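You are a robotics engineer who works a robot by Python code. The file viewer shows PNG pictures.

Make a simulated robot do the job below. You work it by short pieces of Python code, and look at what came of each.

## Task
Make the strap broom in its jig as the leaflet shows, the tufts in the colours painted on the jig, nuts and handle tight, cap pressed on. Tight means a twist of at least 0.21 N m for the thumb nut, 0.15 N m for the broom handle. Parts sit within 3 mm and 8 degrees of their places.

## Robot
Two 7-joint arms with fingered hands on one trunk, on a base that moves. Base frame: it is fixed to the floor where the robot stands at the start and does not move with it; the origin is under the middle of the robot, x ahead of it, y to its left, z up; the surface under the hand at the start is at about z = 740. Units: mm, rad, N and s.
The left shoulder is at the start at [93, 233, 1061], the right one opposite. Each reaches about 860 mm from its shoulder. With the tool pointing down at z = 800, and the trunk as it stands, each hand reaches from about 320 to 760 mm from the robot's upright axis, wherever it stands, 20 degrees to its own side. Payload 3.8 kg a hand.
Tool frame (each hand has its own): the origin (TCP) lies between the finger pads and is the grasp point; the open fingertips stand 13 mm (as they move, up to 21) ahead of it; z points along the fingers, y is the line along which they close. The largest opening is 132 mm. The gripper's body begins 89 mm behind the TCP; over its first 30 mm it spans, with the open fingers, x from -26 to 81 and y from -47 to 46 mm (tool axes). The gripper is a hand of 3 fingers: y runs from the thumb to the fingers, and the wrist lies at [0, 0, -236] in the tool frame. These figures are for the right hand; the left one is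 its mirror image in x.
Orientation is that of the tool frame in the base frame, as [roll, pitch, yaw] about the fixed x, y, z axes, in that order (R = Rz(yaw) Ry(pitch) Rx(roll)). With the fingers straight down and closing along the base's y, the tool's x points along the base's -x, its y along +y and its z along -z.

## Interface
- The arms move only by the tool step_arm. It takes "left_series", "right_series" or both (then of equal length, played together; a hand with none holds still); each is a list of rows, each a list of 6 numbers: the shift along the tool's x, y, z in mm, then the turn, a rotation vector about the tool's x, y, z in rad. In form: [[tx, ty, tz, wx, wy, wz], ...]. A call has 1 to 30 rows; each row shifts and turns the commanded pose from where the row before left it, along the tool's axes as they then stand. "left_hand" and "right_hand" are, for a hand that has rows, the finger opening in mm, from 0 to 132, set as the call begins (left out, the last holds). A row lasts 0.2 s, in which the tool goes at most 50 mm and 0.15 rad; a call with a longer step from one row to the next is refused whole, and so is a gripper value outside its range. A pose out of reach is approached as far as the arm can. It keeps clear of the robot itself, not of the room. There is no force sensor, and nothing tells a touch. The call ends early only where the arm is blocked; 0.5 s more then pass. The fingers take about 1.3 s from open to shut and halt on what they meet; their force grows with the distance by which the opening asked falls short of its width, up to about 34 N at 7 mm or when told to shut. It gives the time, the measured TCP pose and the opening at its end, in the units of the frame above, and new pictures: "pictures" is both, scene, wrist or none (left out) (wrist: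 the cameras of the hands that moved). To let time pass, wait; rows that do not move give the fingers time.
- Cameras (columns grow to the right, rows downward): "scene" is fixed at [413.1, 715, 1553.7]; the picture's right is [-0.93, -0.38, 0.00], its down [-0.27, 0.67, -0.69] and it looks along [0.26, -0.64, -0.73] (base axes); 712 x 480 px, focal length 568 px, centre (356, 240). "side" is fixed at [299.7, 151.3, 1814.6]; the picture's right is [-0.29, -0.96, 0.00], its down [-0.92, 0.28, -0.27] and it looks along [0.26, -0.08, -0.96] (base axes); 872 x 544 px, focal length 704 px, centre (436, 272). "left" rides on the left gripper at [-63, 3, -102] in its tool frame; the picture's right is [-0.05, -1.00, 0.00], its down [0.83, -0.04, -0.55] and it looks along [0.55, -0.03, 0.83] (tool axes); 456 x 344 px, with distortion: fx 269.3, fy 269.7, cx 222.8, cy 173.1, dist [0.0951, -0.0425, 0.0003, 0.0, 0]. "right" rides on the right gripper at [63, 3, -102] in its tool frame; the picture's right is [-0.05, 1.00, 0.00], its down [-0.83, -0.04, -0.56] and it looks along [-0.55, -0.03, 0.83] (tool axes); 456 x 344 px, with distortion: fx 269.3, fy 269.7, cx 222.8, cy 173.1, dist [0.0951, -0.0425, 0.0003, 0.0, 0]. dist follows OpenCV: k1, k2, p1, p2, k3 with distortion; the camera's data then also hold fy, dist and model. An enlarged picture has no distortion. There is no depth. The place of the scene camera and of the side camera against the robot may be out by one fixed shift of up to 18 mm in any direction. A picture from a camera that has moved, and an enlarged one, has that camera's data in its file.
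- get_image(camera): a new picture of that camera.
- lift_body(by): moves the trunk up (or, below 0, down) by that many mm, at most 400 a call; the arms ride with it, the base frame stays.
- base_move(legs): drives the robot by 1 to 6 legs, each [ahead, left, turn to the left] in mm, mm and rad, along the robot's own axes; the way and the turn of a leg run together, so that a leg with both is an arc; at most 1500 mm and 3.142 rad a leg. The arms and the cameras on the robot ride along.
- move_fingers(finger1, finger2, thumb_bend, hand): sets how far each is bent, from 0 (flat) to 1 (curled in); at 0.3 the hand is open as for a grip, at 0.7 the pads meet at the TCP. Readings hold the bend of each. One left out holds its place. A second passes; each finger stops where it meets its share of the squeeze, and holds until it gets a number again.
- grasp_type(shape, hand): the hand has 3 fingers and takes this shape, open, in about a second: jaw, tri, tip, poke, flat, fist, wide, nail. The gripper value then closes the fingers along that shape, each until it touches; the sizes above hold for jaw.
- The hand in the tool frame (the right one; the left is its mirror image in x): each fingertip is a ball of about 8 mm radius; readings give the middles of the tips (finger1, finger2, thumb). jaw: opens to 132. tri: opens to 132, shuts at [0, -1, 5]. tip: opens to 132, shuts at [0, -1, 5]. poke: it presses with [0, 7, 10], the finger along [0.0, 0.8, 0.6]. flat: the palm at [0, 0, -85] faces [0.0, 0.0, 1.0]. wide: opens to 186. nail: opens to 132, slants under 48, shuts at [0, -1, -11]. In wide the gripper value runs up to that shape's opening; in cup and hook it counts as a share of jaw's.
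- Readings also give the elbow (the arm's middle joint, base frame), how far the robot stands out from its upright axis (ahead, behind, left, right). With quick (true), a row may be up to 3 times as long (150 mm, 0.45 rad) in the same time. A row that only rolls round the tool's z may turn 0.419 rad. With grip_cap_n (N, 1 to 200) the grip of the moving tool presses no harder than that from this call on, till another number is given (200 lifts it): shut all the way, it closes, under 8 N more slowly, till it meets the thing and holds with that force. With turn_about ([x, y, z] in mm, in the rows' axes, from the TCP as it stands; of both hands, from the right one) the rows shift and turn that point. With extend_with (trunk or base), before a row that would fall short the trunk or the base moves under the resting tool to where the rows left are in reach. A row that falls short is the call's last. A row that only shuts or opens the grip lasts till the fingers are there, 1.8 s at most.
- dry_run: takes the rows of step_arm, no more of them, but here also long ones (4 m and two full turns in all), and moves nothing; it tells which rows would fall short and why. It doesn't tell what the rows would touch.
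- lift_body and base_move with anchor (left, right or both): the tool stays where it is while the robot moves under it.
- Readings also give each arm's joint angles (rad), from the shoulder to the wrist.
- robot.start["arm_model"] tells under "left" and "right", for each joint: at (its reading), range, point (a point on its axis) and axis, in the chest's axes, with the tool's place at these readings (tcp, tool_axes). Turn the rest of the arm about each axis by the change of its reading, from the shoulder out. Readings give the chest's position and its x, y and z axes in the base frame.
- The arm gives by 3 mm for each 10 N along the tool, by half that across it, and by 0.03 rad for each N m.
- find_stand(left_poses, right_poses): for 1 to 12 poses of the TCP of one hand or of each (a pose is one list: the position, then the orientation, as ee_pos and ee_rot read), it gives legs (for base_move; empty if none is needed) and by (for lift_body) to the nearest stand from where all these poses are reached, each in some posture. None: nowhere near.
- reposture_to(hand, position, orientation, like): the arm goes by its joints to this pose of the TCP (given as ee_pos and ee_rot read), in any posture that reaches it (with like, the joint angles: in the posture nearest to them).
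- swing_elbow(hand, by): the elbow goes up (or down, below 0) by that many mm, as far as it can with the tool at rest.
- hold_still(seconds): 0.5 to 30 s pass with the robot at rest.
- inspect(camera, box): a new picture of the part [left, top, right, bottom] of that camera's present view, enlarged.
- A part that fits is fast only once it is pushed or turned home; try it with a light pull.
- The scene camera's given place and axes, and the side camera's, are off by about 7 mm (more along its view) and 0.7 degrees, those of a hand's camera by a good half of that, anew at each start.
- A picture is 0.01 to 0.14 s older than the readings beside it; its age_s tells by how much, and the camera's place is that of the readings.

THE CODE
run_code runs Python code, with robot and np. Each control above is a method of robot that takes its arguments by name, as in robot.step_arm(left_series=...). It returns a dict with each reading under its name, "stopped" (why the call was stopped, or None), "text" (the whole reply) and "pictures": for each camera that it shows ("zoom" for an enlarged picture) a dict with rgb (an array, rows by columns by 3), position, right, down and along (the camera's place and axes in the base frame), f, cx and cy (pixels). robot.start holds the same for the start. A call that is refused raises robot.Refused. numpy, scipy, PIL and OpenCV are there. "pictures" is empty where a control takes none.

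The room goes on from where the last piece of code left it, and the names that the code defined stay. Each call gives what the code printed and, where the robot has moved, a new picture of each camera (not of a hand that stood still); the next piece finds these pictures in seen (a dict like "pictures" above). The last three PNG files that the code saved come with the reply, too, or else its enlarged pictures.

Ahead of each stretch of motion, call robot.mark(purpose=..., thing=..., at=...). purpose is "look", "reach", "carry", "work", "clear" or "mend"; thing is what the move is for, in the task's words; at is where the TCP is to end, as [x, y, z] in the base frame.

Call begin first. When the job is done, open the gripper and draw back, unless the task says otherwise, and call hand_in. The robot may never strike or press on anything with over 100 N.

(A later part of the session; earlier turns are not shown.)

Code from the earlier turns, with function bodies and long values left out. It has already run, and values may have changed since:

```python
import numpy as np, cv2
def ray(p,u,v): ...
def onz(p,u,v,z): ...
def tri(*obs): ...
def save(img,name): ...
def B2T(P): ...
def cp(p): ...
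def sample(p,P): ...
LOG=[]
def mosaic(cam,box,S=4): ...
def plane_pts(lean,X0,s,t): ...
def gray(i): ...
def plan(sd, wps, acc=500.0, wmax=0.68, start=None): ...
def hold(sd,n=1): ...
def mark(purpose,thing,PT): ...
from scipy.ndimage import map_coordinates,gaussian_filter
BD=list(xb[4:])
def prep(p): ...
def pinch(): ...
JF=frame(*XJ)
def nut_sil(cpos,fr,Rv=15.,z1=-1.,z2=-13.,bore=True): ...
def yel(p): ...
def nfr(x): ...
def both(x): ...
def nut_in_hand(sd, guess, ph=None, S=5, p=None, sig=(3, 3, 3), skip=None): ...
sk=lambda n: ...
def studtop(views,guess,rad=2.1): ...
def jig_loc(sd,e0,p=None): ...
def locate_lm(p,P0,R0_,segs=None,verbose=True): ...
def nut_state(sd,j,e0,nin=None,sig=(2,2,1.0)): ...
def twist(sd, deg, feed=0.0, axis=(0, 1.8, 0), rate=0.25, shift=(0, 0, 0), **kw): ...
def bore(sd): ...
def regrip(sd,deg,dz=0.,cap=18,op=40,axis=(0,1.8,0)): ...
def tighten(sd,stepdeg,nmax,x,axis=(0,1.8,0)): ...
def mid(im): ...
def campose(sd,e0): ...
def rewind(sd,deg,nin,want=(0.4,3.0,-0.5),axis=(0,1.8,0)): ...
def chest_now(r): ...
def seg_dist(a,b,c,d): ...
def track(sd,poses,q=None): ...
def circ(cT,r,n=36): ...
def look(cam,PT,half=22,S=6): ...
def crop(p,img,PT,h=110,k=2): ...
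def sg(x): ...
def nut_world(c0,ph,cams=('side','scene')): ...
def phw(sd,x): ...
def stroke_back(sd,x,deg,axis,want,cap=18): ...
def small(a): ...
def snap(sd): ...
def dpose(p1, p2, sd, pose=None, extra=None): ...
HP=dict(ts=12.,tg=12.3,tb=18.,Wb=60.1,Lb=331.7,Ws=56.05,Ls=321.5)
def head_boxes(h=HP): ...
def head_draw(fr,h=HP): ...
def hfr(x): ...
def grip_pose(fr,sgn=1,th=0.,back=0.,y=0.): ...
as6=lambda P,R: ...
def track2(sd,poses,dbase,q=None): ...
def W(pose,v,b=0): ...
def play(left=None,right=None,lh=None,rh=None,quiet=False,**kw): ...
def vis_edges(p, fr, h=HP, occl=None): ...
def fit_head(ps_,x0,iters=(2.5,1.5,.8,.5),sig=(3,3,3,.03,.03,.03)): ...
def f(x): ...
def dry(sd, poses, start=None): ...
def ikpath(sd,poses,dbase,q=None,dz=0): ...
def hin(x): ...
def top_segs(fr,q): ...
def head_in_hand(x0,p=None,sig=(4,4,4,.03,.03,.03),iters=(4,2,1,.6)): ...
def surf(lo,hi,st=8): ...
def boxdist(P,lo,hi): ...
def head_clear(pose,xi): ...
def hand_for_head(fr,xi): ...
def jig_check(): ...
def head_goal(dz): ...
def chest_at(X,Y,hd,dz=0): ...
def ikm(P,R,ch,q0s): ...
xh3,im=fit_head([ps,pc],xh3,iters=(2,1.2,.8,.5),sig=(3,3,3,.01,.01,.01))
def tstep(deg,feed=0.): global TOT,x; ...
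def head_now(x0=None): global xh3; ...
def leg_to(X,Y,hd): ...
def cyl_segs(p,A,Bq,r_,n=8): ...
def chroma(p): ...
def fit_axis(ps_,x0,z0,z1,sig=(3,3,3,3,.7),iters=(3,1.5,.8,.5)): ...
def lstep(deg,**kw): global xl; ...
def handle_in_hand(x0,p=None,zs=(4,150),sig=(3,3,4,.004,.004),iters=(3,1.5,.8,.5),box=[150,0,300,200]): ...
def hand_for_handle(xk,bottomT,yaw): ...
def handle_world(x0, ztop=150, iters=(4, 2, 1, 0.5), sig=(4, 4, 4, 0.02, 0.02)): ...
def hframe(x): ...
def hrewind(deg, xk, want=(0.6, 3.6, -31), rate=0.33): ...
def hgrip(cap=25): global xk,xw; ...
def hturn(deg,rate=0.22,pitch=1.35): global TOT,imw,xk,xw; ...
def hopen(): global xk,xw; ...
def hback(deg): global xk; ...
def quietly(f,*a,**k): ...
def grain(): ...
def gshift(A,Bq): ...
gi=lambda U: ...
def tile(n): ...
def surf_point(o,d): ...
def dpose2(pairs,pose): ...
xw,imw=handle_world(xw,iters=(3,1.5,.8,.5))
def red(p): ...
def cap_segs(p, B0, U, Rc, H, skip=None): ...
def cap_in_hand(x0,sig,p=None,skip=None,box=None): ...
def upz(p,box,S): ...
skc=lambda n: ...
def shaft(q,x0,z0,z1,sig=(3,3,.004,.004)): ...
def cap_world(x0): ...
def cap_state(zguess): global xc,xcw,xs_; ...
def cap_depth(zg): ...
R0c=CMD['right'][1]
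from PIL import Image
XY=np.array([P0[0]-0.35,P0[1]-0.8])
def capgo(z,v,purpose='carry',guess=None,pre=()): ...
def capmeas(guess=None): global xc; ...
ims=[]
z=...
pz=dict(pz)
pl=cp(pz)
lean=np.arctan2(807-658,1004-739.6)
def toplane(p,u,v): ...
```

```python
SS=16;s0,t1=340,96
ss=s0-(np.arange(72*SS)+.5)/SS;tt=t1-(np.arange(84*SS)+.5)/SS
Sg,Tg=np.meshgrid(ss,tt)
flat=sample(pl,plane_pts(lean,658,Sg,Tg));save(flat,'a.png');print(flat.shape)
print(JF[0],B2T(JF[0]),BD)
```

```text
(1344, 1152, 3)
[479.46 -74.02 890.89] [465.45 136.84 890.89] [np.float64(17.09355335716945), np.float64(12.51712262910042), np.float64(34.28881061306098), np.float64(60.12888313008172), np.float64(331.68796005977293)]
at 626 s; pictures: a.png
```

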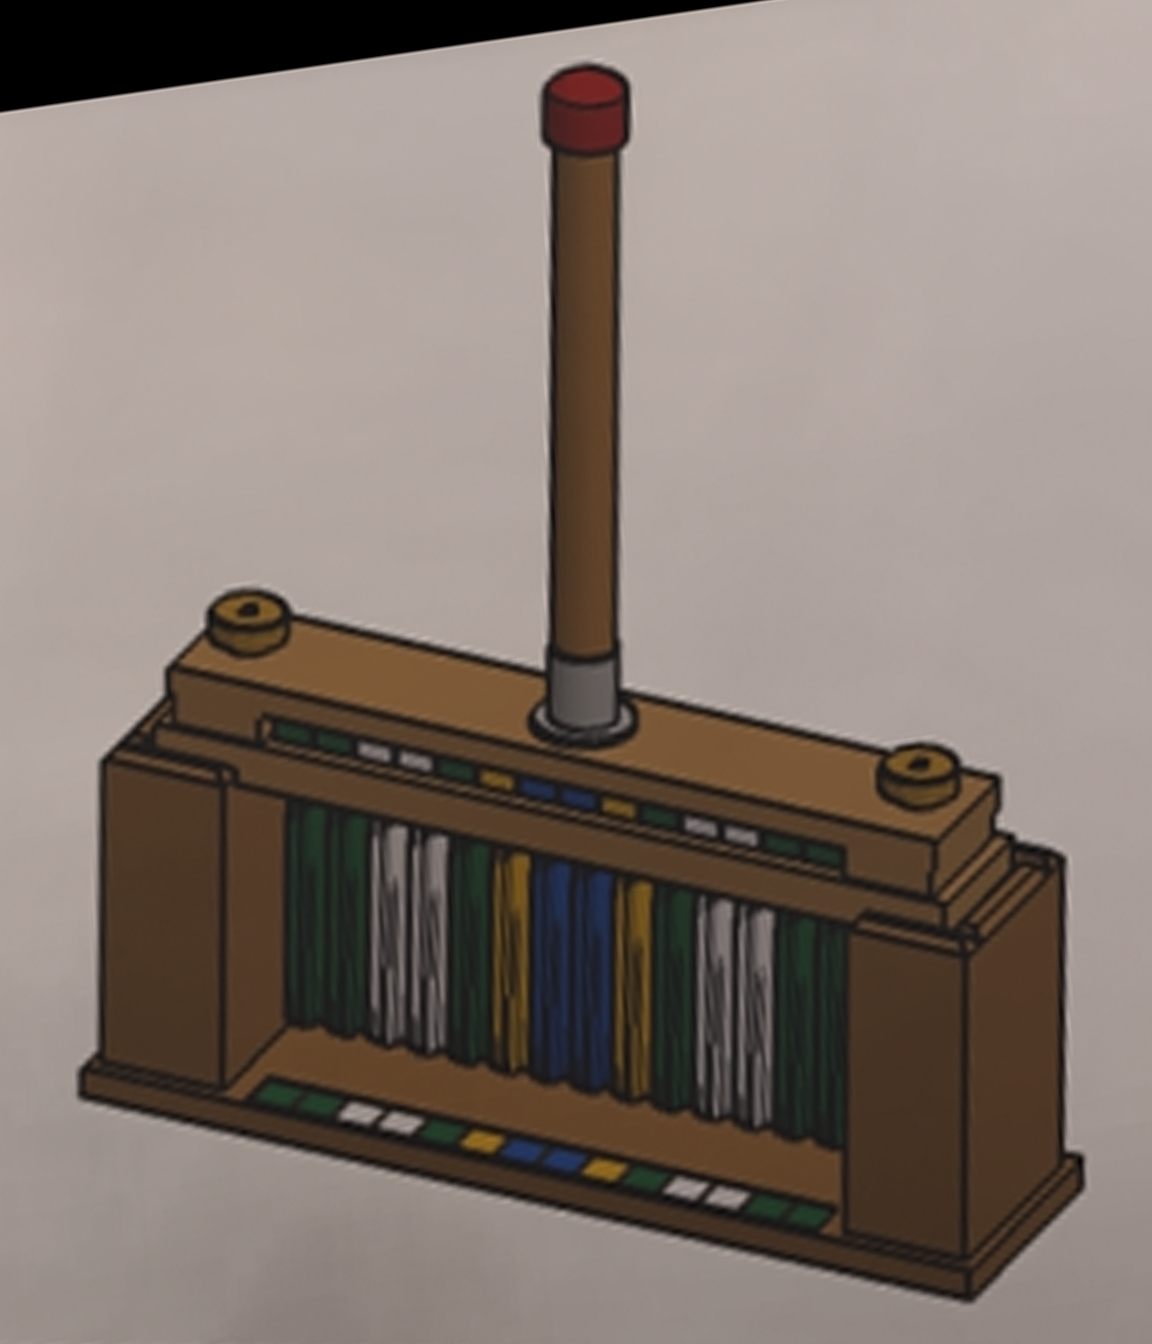

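```python
ps=prep(cp(mosaic('side',[400,200,720,380],4)));pc=prep(cp(mosaic('scene',[385,120,590,325],5)))
save(pc['rgb'],'a.png');save(ps['rgb'],'b.png');print(pc['rgb'].shape,ps['rgb'].shape)
print(xh3)
```

```text
(1025, 1027, 3) (719, 1279, 3)
[464.57 136.58 915.06  -0.    -0.    -0.01]
at 626 s; pictures: a.png, b.png
```

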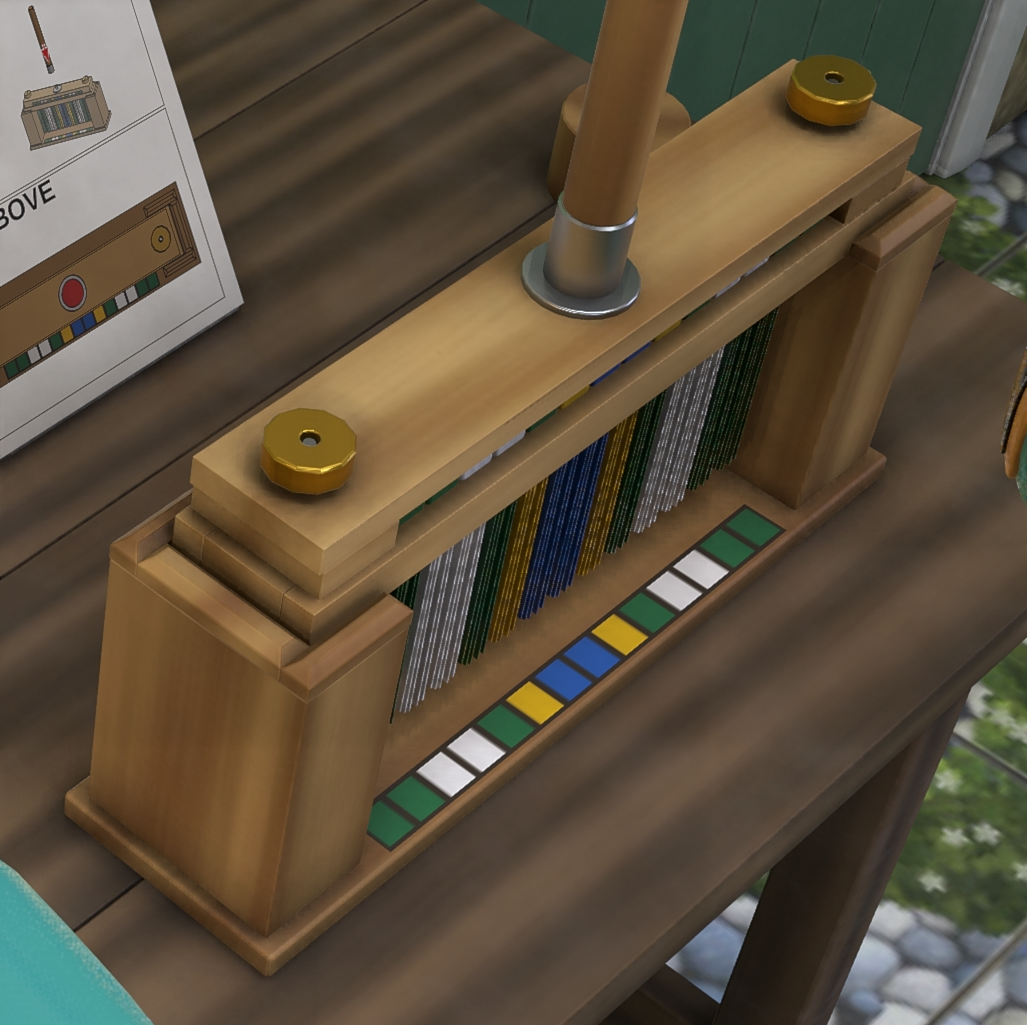

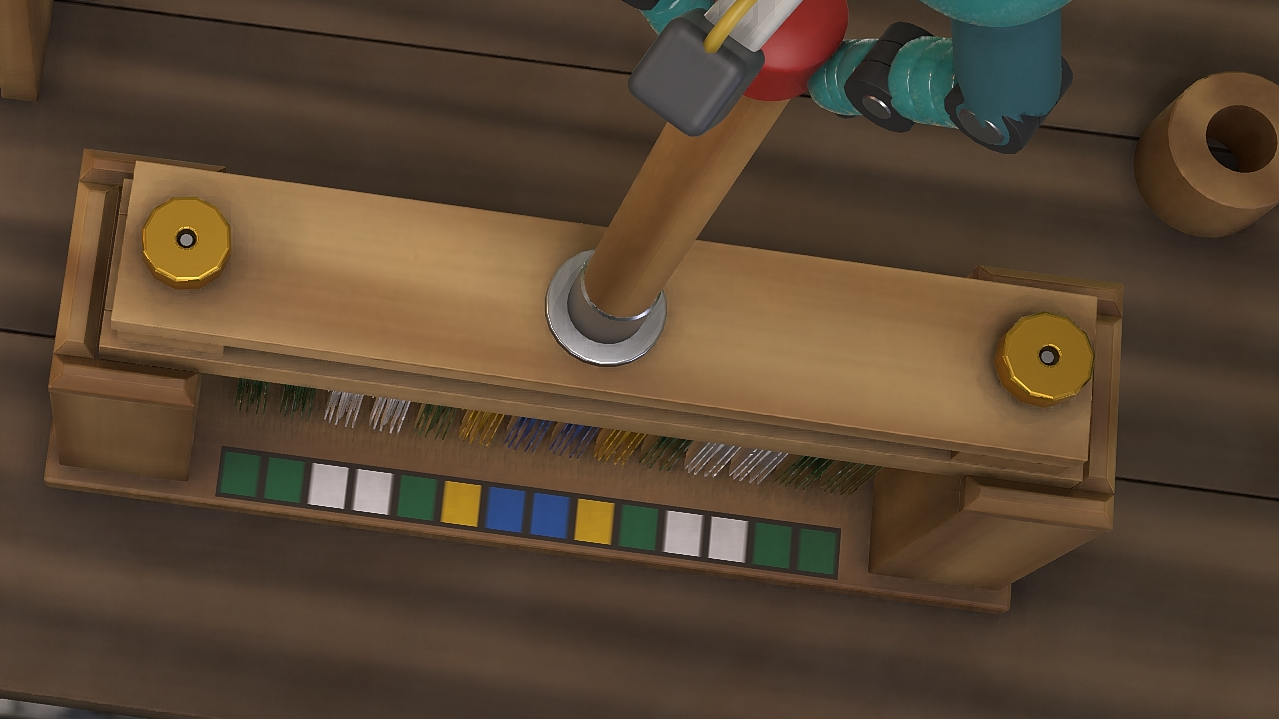

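```python
for n,a,b in(('strip FL',(389,851),(216,496)),('strip FR',(786,530),(837,579)),('strip BR',(746,505),(841,529)),('base FL',(269,977),(44,486)),('base FR',(884,476),(1009,612)),('strap FL',(324,550),(111,320)),('strap BL',(191,457),(136,160)),('strap FR',(921,129),(1088,459))):
    X,e=tri((pc,*a),(ps,*b));print(n,B2T(X),e)
for n,a in(('base BL',(65,812)),('base FL',(269,977)),('base FR',(884,476))): print(n,B2T(onz(pc,*a,739.6)))
# dark-line fits in the flattened drawing
gf=gaussian_filter(gray(flat),1.2)
def ridge(A,Bq,w=5,n=25):
    A=np.array(A,float);Bq=np.array(Bq,float);D=(Bq-A)/np.linalg.norm(Bq-A);N=np.array([-D[1],D[0]]);ts=np.arange(-w,w+.01,.1);P=[]
    for u in np.linspace(0,1,n):
        X=A+(Bq-A)*u;G=X+ts[:,None]*N;pr=map_coordinates(np.log(gf+5),[G[:,1]-.5,G[:,0]-.5],order=3);i=np.argmin(pr)
        if 0<i<len(ts)-1: P.append(G[i])
    P=np.array(P);c=P.mean(0);d=np.linalg.svd(P-c)[2][0];nn=np.array([-d[1],d[0]]);return np.r_[nn,-nn@c],((P-c)@nn).std()
LN={k:ridge(*v) for k,v in dict(sf=((180,671),(920,838)),sb=((300,617),(540,671)),sb2=((640,694),(870,746)),sr=((942,834),(995,782)),sl=((172,664),(202,634)),bf=((90,1098),(960,1298)),br=((976,1294),(1076,1193)),bl=((81,1072),(81,1092)),brr=((1082,1162),(1082,1184)),btf=((90,1070),(960,1270)),btr=((976,1266),(1070,1170))).items()}
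for k,v in LN.items(): print(k,v[0].round(4).tolist(),round(v[1],2), 'slope',round(-v[0][0]/v[0][1],4))
```

```text
strip FL [417.56 256.36 749.55] [0.31 0.31]
strip FR [417.27  17.6  749.89] [0.02 0.02]
strip BR [436.59  17.3  749.57] [0.28 0.28]
base FL [413.93 322.86 739.92] [0.13 0.13]
base FR [415.41 -52.33 735.73] [0.83 0.83]
strap FL [438.26 298.22 915.45] [0.06 0.06]
strap BL [494.61 297.65 914.87] [0.1 0.1]
strap FR [435.06 -23.77 914.32] [0.22 0.22]
base BL [513.16 322.65 739.6 ]
base FL [413.92 322.64 739.6 ]
base FR [412.98 -48.27 739.6 ]
sf [-0.2232, 0.9748, -612.2529] 0.22 slope 0.229
sb [-0.223, 0.9748, -537.0143] 0.19 slope 0.2287
sb2 [-0.2231, 0.9748, -536.9619] 0.25 slope 0.2289
sr [0.7026, 0.7116, -1257.9213] 0.29 slope -0.9873
sl [0.7263, 0.6873, -584.1115] 0.55 slope -1.0568
bf [-0.2232, 0.9748, -1048.6461] 0.36 slope 0.2289
br [0.711, 0.7032, -1602.703] 0.32 slope -1.0112
bl [-0.9998, -0.0219, 107.201] 0.22 slope -45.6489
brr [0.9993, -0.0368, -1036.2212] 0.16 slope 27.1283
btf [-0.223, 0.9748, -1021.4425] 1.4 slope 0.2288
btr [0.7128, 0.7014, -1585.1027] 0.27 slope -1.0162
at 626 s; pictures: none, as the robot has not moved
```

```python
for k,v in dict(btf=((240,1104),(830,1239)),btf2=((95,1071),(215,1099))).items():
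    l=ridge(*v,w=3);print(k,l[0].round(4).tolist(),l[1])
def vmin(x,y0,y1):
    ys=np.arange(y0,y1,.1);pr=np.mean([map_coordinates(np.log(gf+5),[ys-.5,0*ys+x+d-.5],order=3) for d in(-4,-2,0,2,4)],0);return ys[np.argmin(pr)]
x=585.5
cb,cr,ct=vmin(x,146,162),vmin(x,100,112),vmin(x,58,72);print('cap bottom front',cb,'rim front',cr,'top',ct)
print('ferrule top front',vmin(583,654,666),'ferrule bottom front',vmin(583,722,733),'flange front',vmin(583,736,750))
yl=lambda l,x:-(l[0]*x+l[2])/l[1]
ys_=(yl(LN['sf'][0],584)+yl(LN['sb'][0],584))/2
yb=yl(ridge((240,1104),(830,1239),w=3)[0],582)-68.7
sc=(yb-ys_)/165.6;print(ys_,yb,sc)
for sc_ in(sc,2.343):
    e=15.5*2.64*.472
    print('cap bottom above strap',(ys_-(cb-e))/sc_,'rim',(ys_-(cr-e))/sc_-19.5,' real',1166.5-915.1)
```

```text
btf [-0.223, 0.9748, -1020.8683] 0.7930676553897654
btf2 [-0.2246, 0.9744, -1022.3477] 0.5865106615433253
cap bottom front 153.69999999999956 rim front 107.49999999999957 top 69.20000000000016
ferrule top front 660.3000000000014 ferrule bottom front 730.3000000000019 flange front 743.7000000000018
723.1381683007189 1111.6565859873085 2.3461257106678115
cap bottom above strap 250.94665883574257 rim 251.1386982648017  real 251.39999999999998
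cap bottom above strap 251.2814376016728 rim 251.49974746082768  real 251.39999999999998
at 626 s; pictures: none, as the robot has not moved
```

```python
t_=np.r_[XY,1170.0];mark('work','cap',t_)
seq=plan('right',[(t_,R0c,15,0)])
r=play(right=seq+[seq[-1]]*3)
capmeas(1166.2)
capgo(1178.0,20,purpose='work',guess=1166.4)
```

```text
t 627.6 right rows 7 T [ 460.97  133.99 1178.4 ] err [-0.37 -1.33  8.4 ] rot [  4.5  -7.3 -13.9] open 24.8 q [ 2.54  1.33 -1.57  2.06  2.31 -1.64  0.58]

in hand [-0.43  3.2  12.43] free would be on by 20.23
cap on by 14.25, lateral 0.05, handle at [464.18 137.52]
t 628.5 right rows 3 T [ 461.83  134.51 1178.8 ] err [ 0.5  -0.81  0.8 ] rot [ -3.   -4.  -13.9] open 24.7 q [ 2.55  1.33 -1.57  2.05  2.31 -1.65  0.58]

in hand [-0.35  3.05 13.67] free would be on by 13.47
cap on by 13.81, lateral -0.01, handle at [464.12 137.52]
at 629 s; pictures: scene, side, a.png
```

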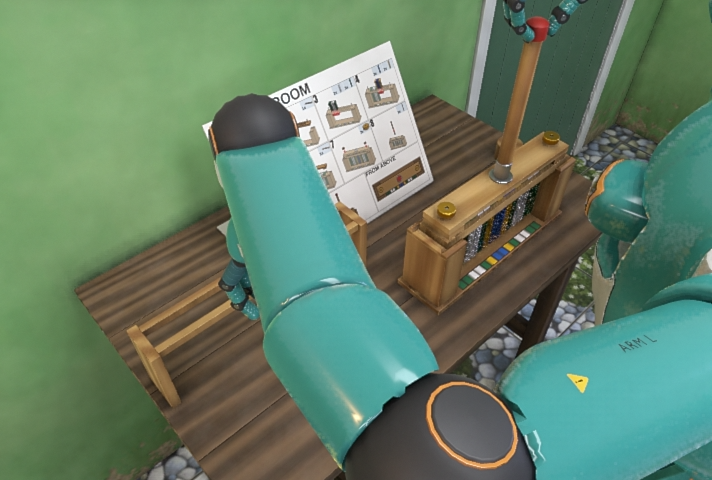

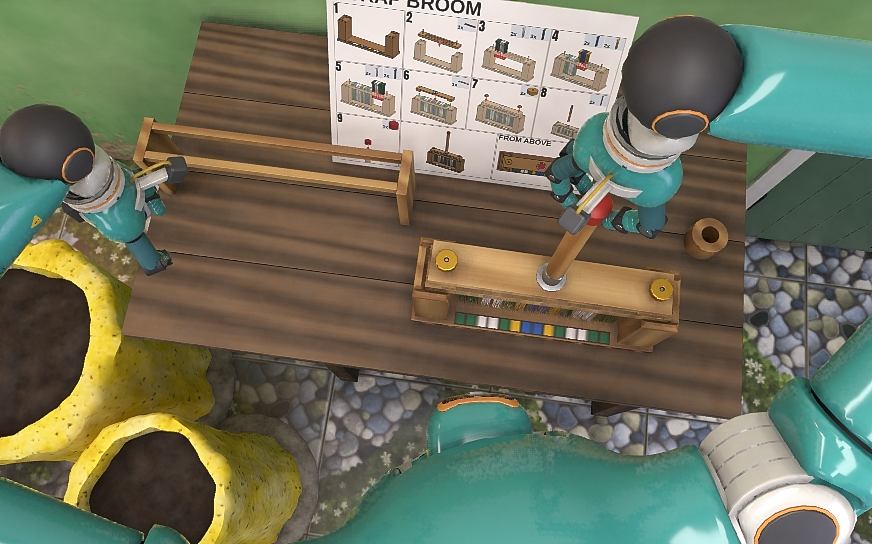

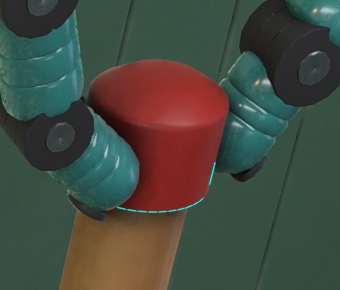

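```python
capgo(1179.3,6,purpose='work',guess=1167)
```

```text
t 629.0 right rows 2 T [ 461.96  134.46 1179.1 ] err [ 0.63 -0.86 -0.2 ] rot [ -3.   -4.  -13.9] open 24.6 q [ 2.55  1.32 -1.57  2.05  2.31 -1.65  0.58]

in hand [-0.34  3.04 13.98] free would be on by 12.48
cap on by 13.70, lateral -0.01, handle at [464.08 137.51]
at 629 s; pictures: scene, side, a.png
```

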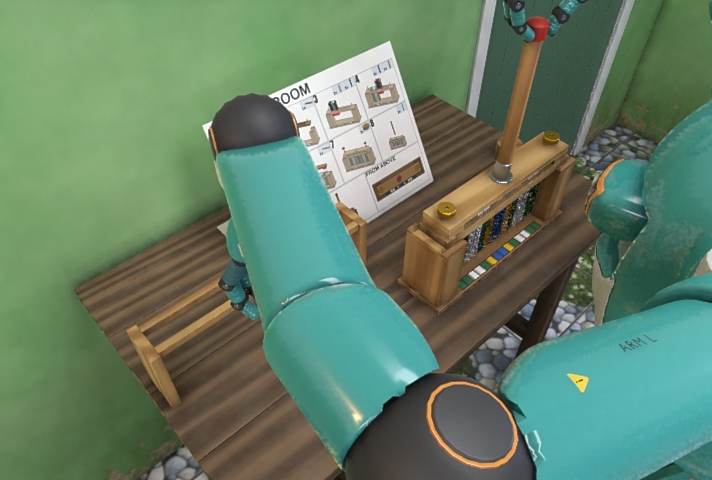

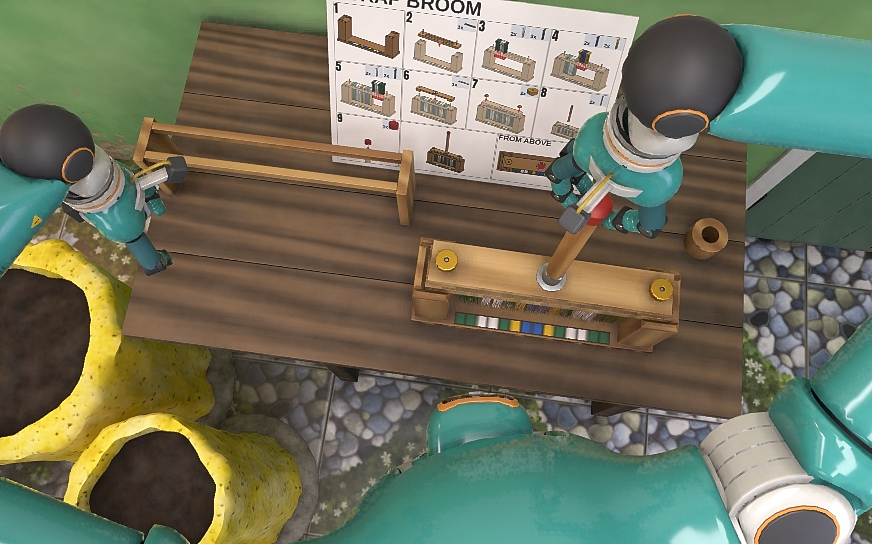

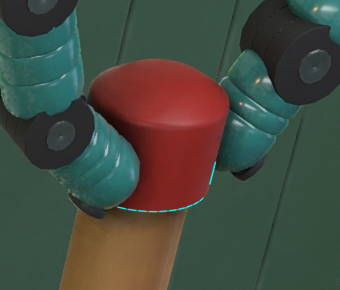

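```python
t_=np.r_[XY,1174.5];mark('work','cap',t_)
r=play(right=plan('right',[(t_,R0c,15,0)]))
mark('clear','cap',t_)
r=play(right=hold('right',1),rh=62)
im=cap_depth(1166.5);save(im,'a.png')
_=handle_world(xw,iters=(3,1.5,.8,.5))
```

```text
t 629.6 right rows 2 T [ 461.21  134.66 1178.3 ] err [-0.13 -0.67  3.8 ] rot [  1.6  -4.4 -14.9] open 24.7 q [ 2.54  1.33 -1.56  2.06  2.31 -1.65  0.59]
t 631.0 right rows 1 T [ 459.28  134.3  1176.3 ] err [-2.06 -1.02  1.8 ] rot [ -0.1  -3.4 -14.9] open 62.3 q [ 2.54  1.33 -1.56  2.06  2.31 -1.64  0.59]
cap on by 13.80, lateral 0.02, handle at [464.22 137.52]
fit [(92, 0.033), (40, 0.061), (87, 0.066), (36, 0.066)]
handle bottom - stud top [ -0.32  -0.01 -14.69] lean mrad [-0.2  0.7]
at 631 s; pictures: scene, right, side, a.png
```

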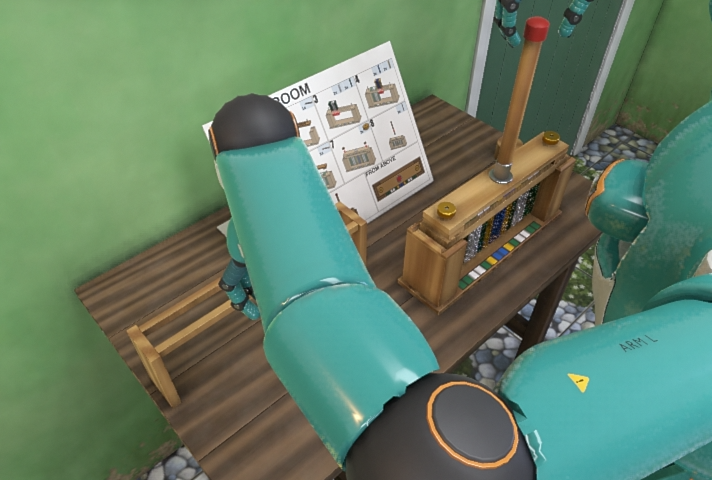

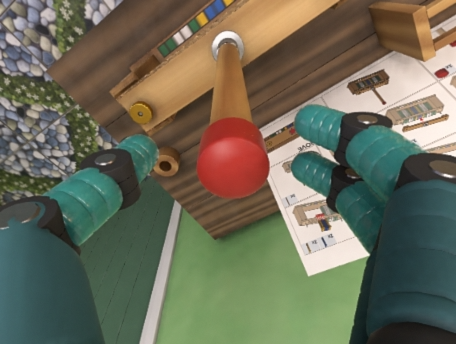

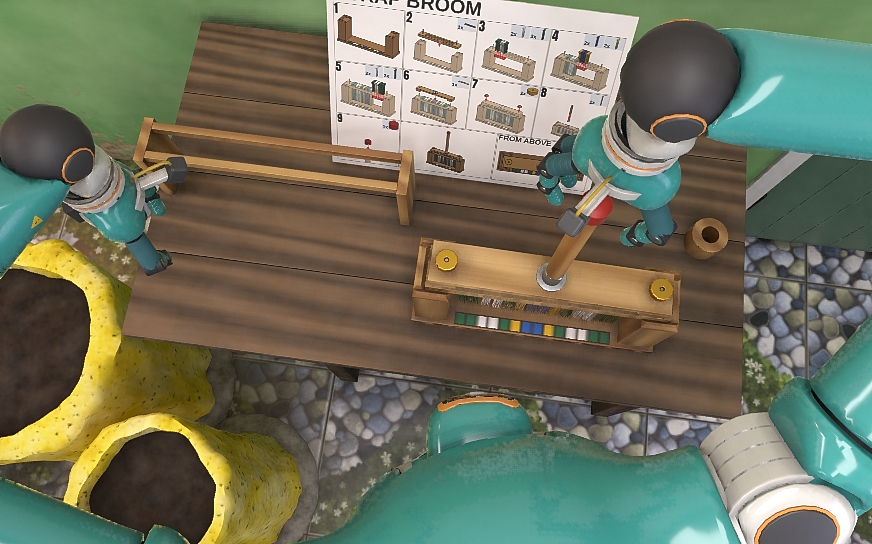

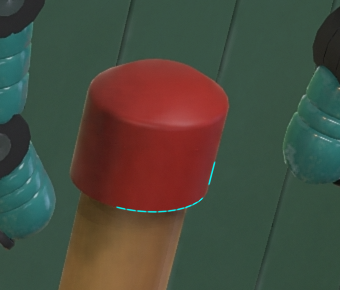

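```python
end=np.array([500.,-10,1240])
seq=plan('right',[(np.r_[XY,1238],R0c,110,22),(end,R0c,170,0)])
print(dry('right',seq))
for P,R in seq: print(B2T(P))
```

```text
every row is in reach
right fingertips at the last pose, as now bent (base frame): [[472.0, -190.0, 1237.0], [485.0, -210.0, 1237.0], [413.0, -244.0, 1238.0]]
[ 461.33  135.32 1183.17]
[ 461.33  135.32 1203.36]
[ 461.57  134.43 1224.09]
[ 466.74  114.99 1238.27]
[ 474.88   84.42 1238.7 ]
[ 483.02   53.83 1239.12]
[ 491.15   23.25 1239.54]
[ 497.77   -1.62 1239.88]
[ 500.  -10. 1240.]
at 631 s; pictures: scene, side
```

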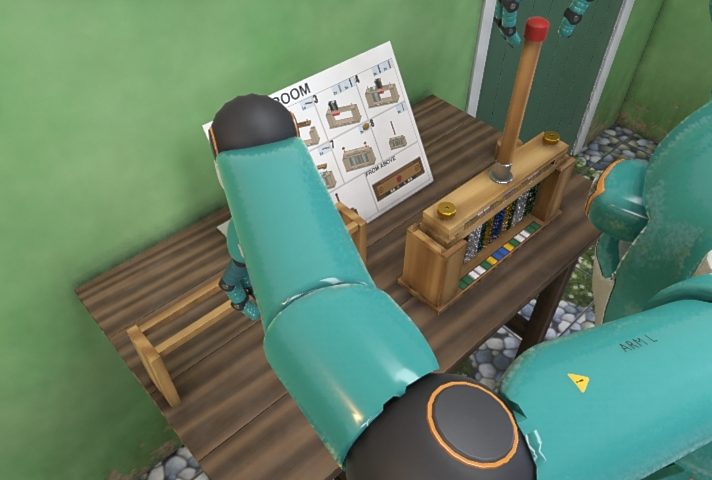

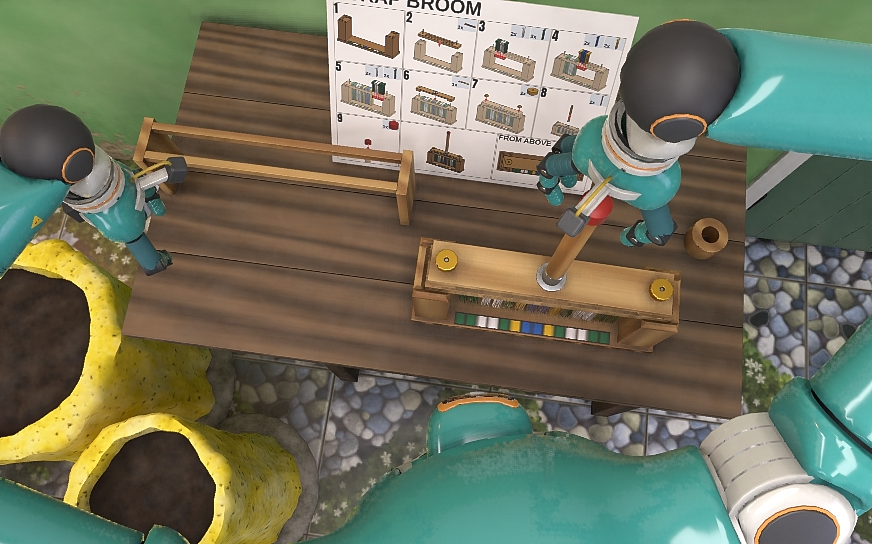

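```python
mark('clear','cap',end)
r=play(right=seq)
im=cap_depth(1166.6)
_=handle_world(xw,iters=(3,1.5,.8,.5))
_=head_now()
print(jig_check().round(2))
pc=cp(mosaic('scene',[380,5,610,325],4));save(pc['rgb'],'a.png')
ps=cp(mosaic('side',[400,170,740,380],4));save(ps['rgb'],'b.png')
```

```text
t 633.3 right rows 9 T [ 497.26  -11.48 1241.5 ] err [-2.74 -1.48  1.5 ] rot [  0.4  -2.5 -14.9] open 61.9 q [ 2.55  1.67 -1.49  1.93  2.29 -2.02  0.27]
cap on by 13.80, lateral 0.02, handle at [464.23 137.52]
fit [(95, 0.037), (42, 0.05), (85, 0.067), (40, 0.057)]
handle bottom - stud top [ -0.33  -0.01 -14.66] lean mrad [-0.1  0.6]
fit [(398, 0.072), (415, 0.142)]
head [464.27 137.11 915.29] [ -0.   -2.5 -11.9]
[[248.12  -0.04  -0.03]
 [231.    -0.1    0.15]
 [213.86  -0.06   0.02]
 [196.74  -0.07   0.02]
 [179.62  -0.07  -0.03]
 [162.49  -0.06   0.01]
 [145.36  -0.09   0.01]
 [128.25  -0.09   0.05]
 [111.14  -0.08   0.01]
 [ 94.04  -0.03   0.19]
 [ 76.87  -0.08   0.06]
 [ 59.75  -0.09   0.04]
 [ 42.61  -0.06   0.02]
 [ 25.5   -0.07  -0.01]]
at 633 s; pictures: scene, right, side, a.png, b.png
```

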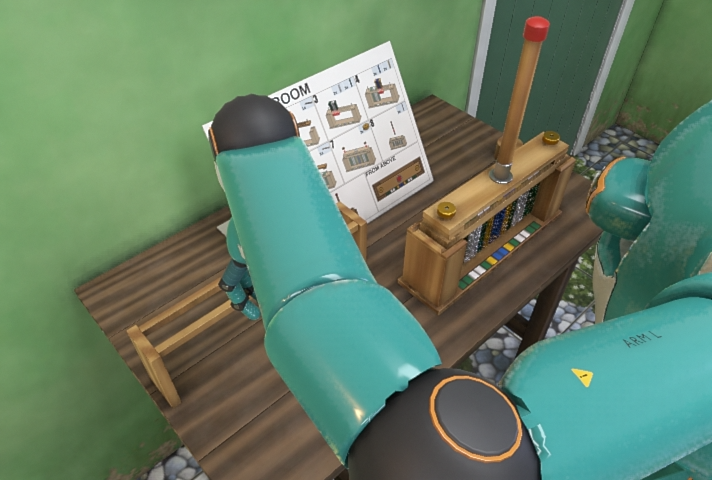

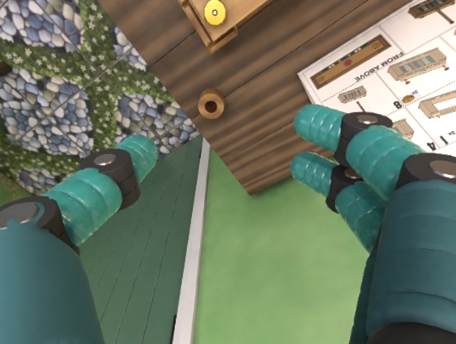

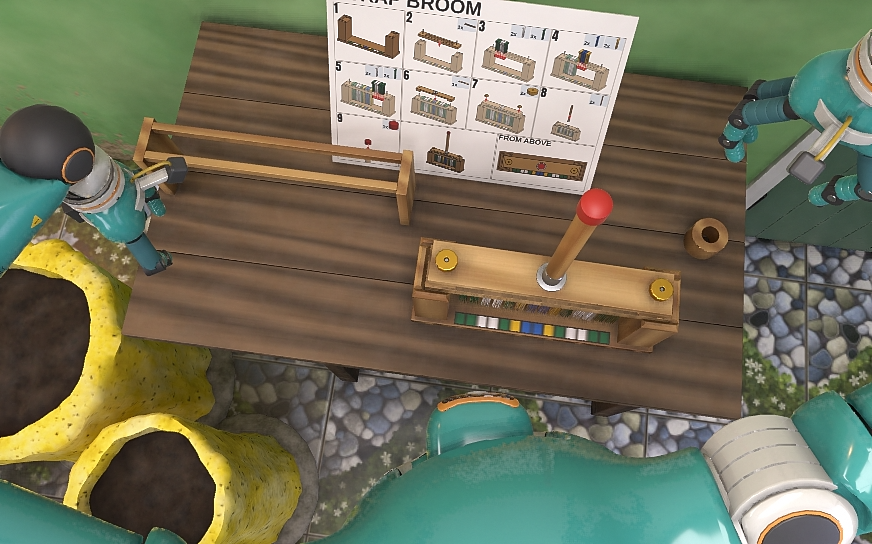

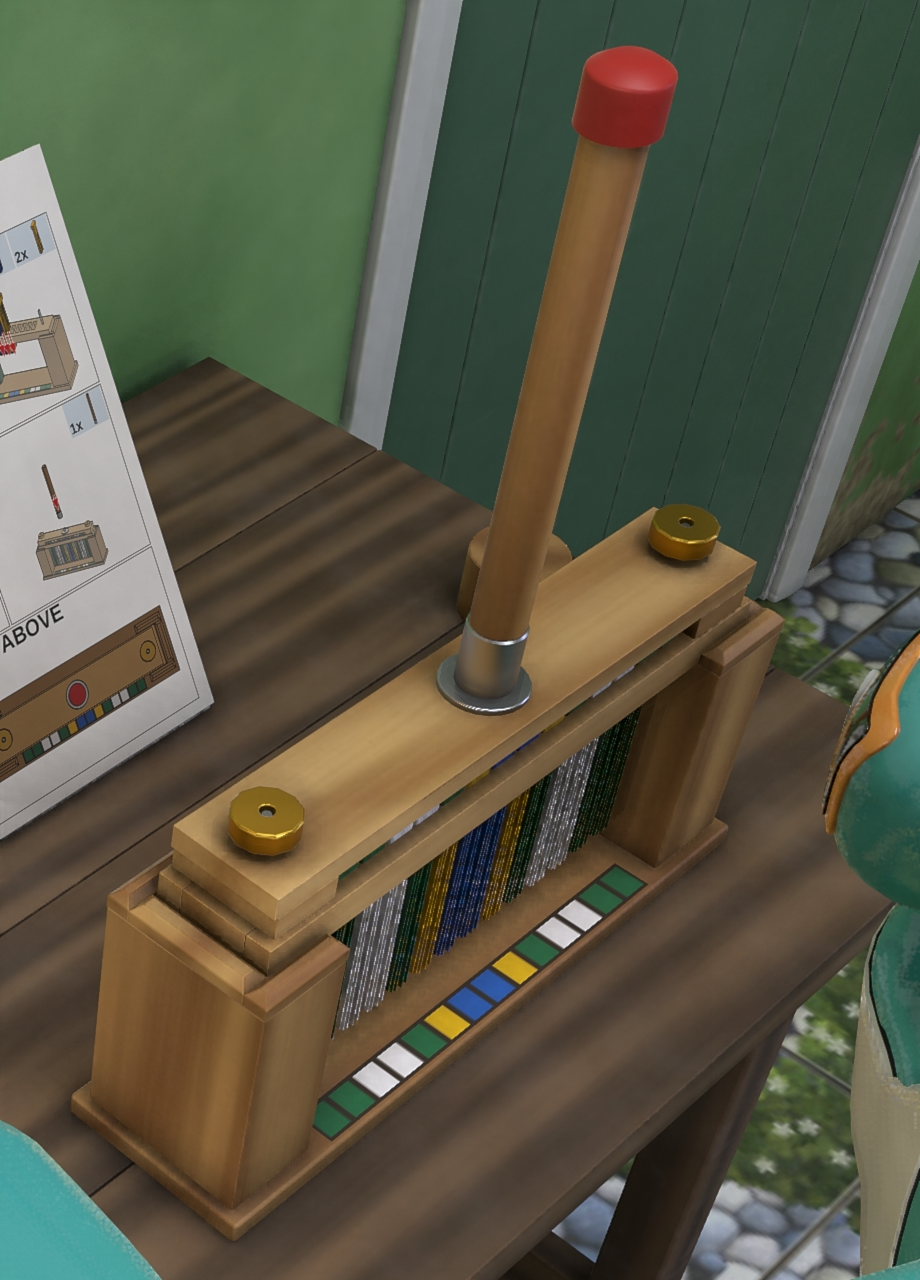

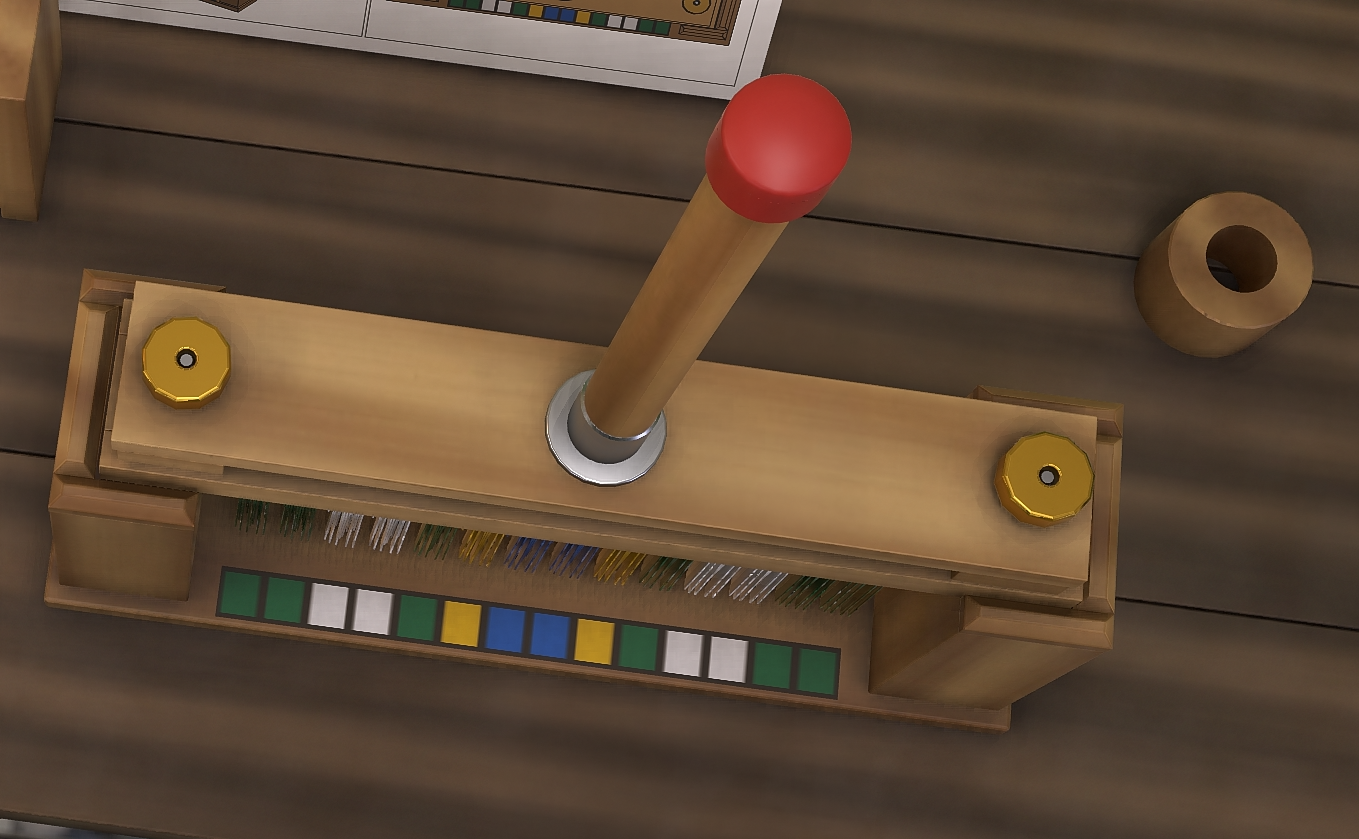

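Request:
hand_in()

```text
Handed in.
```

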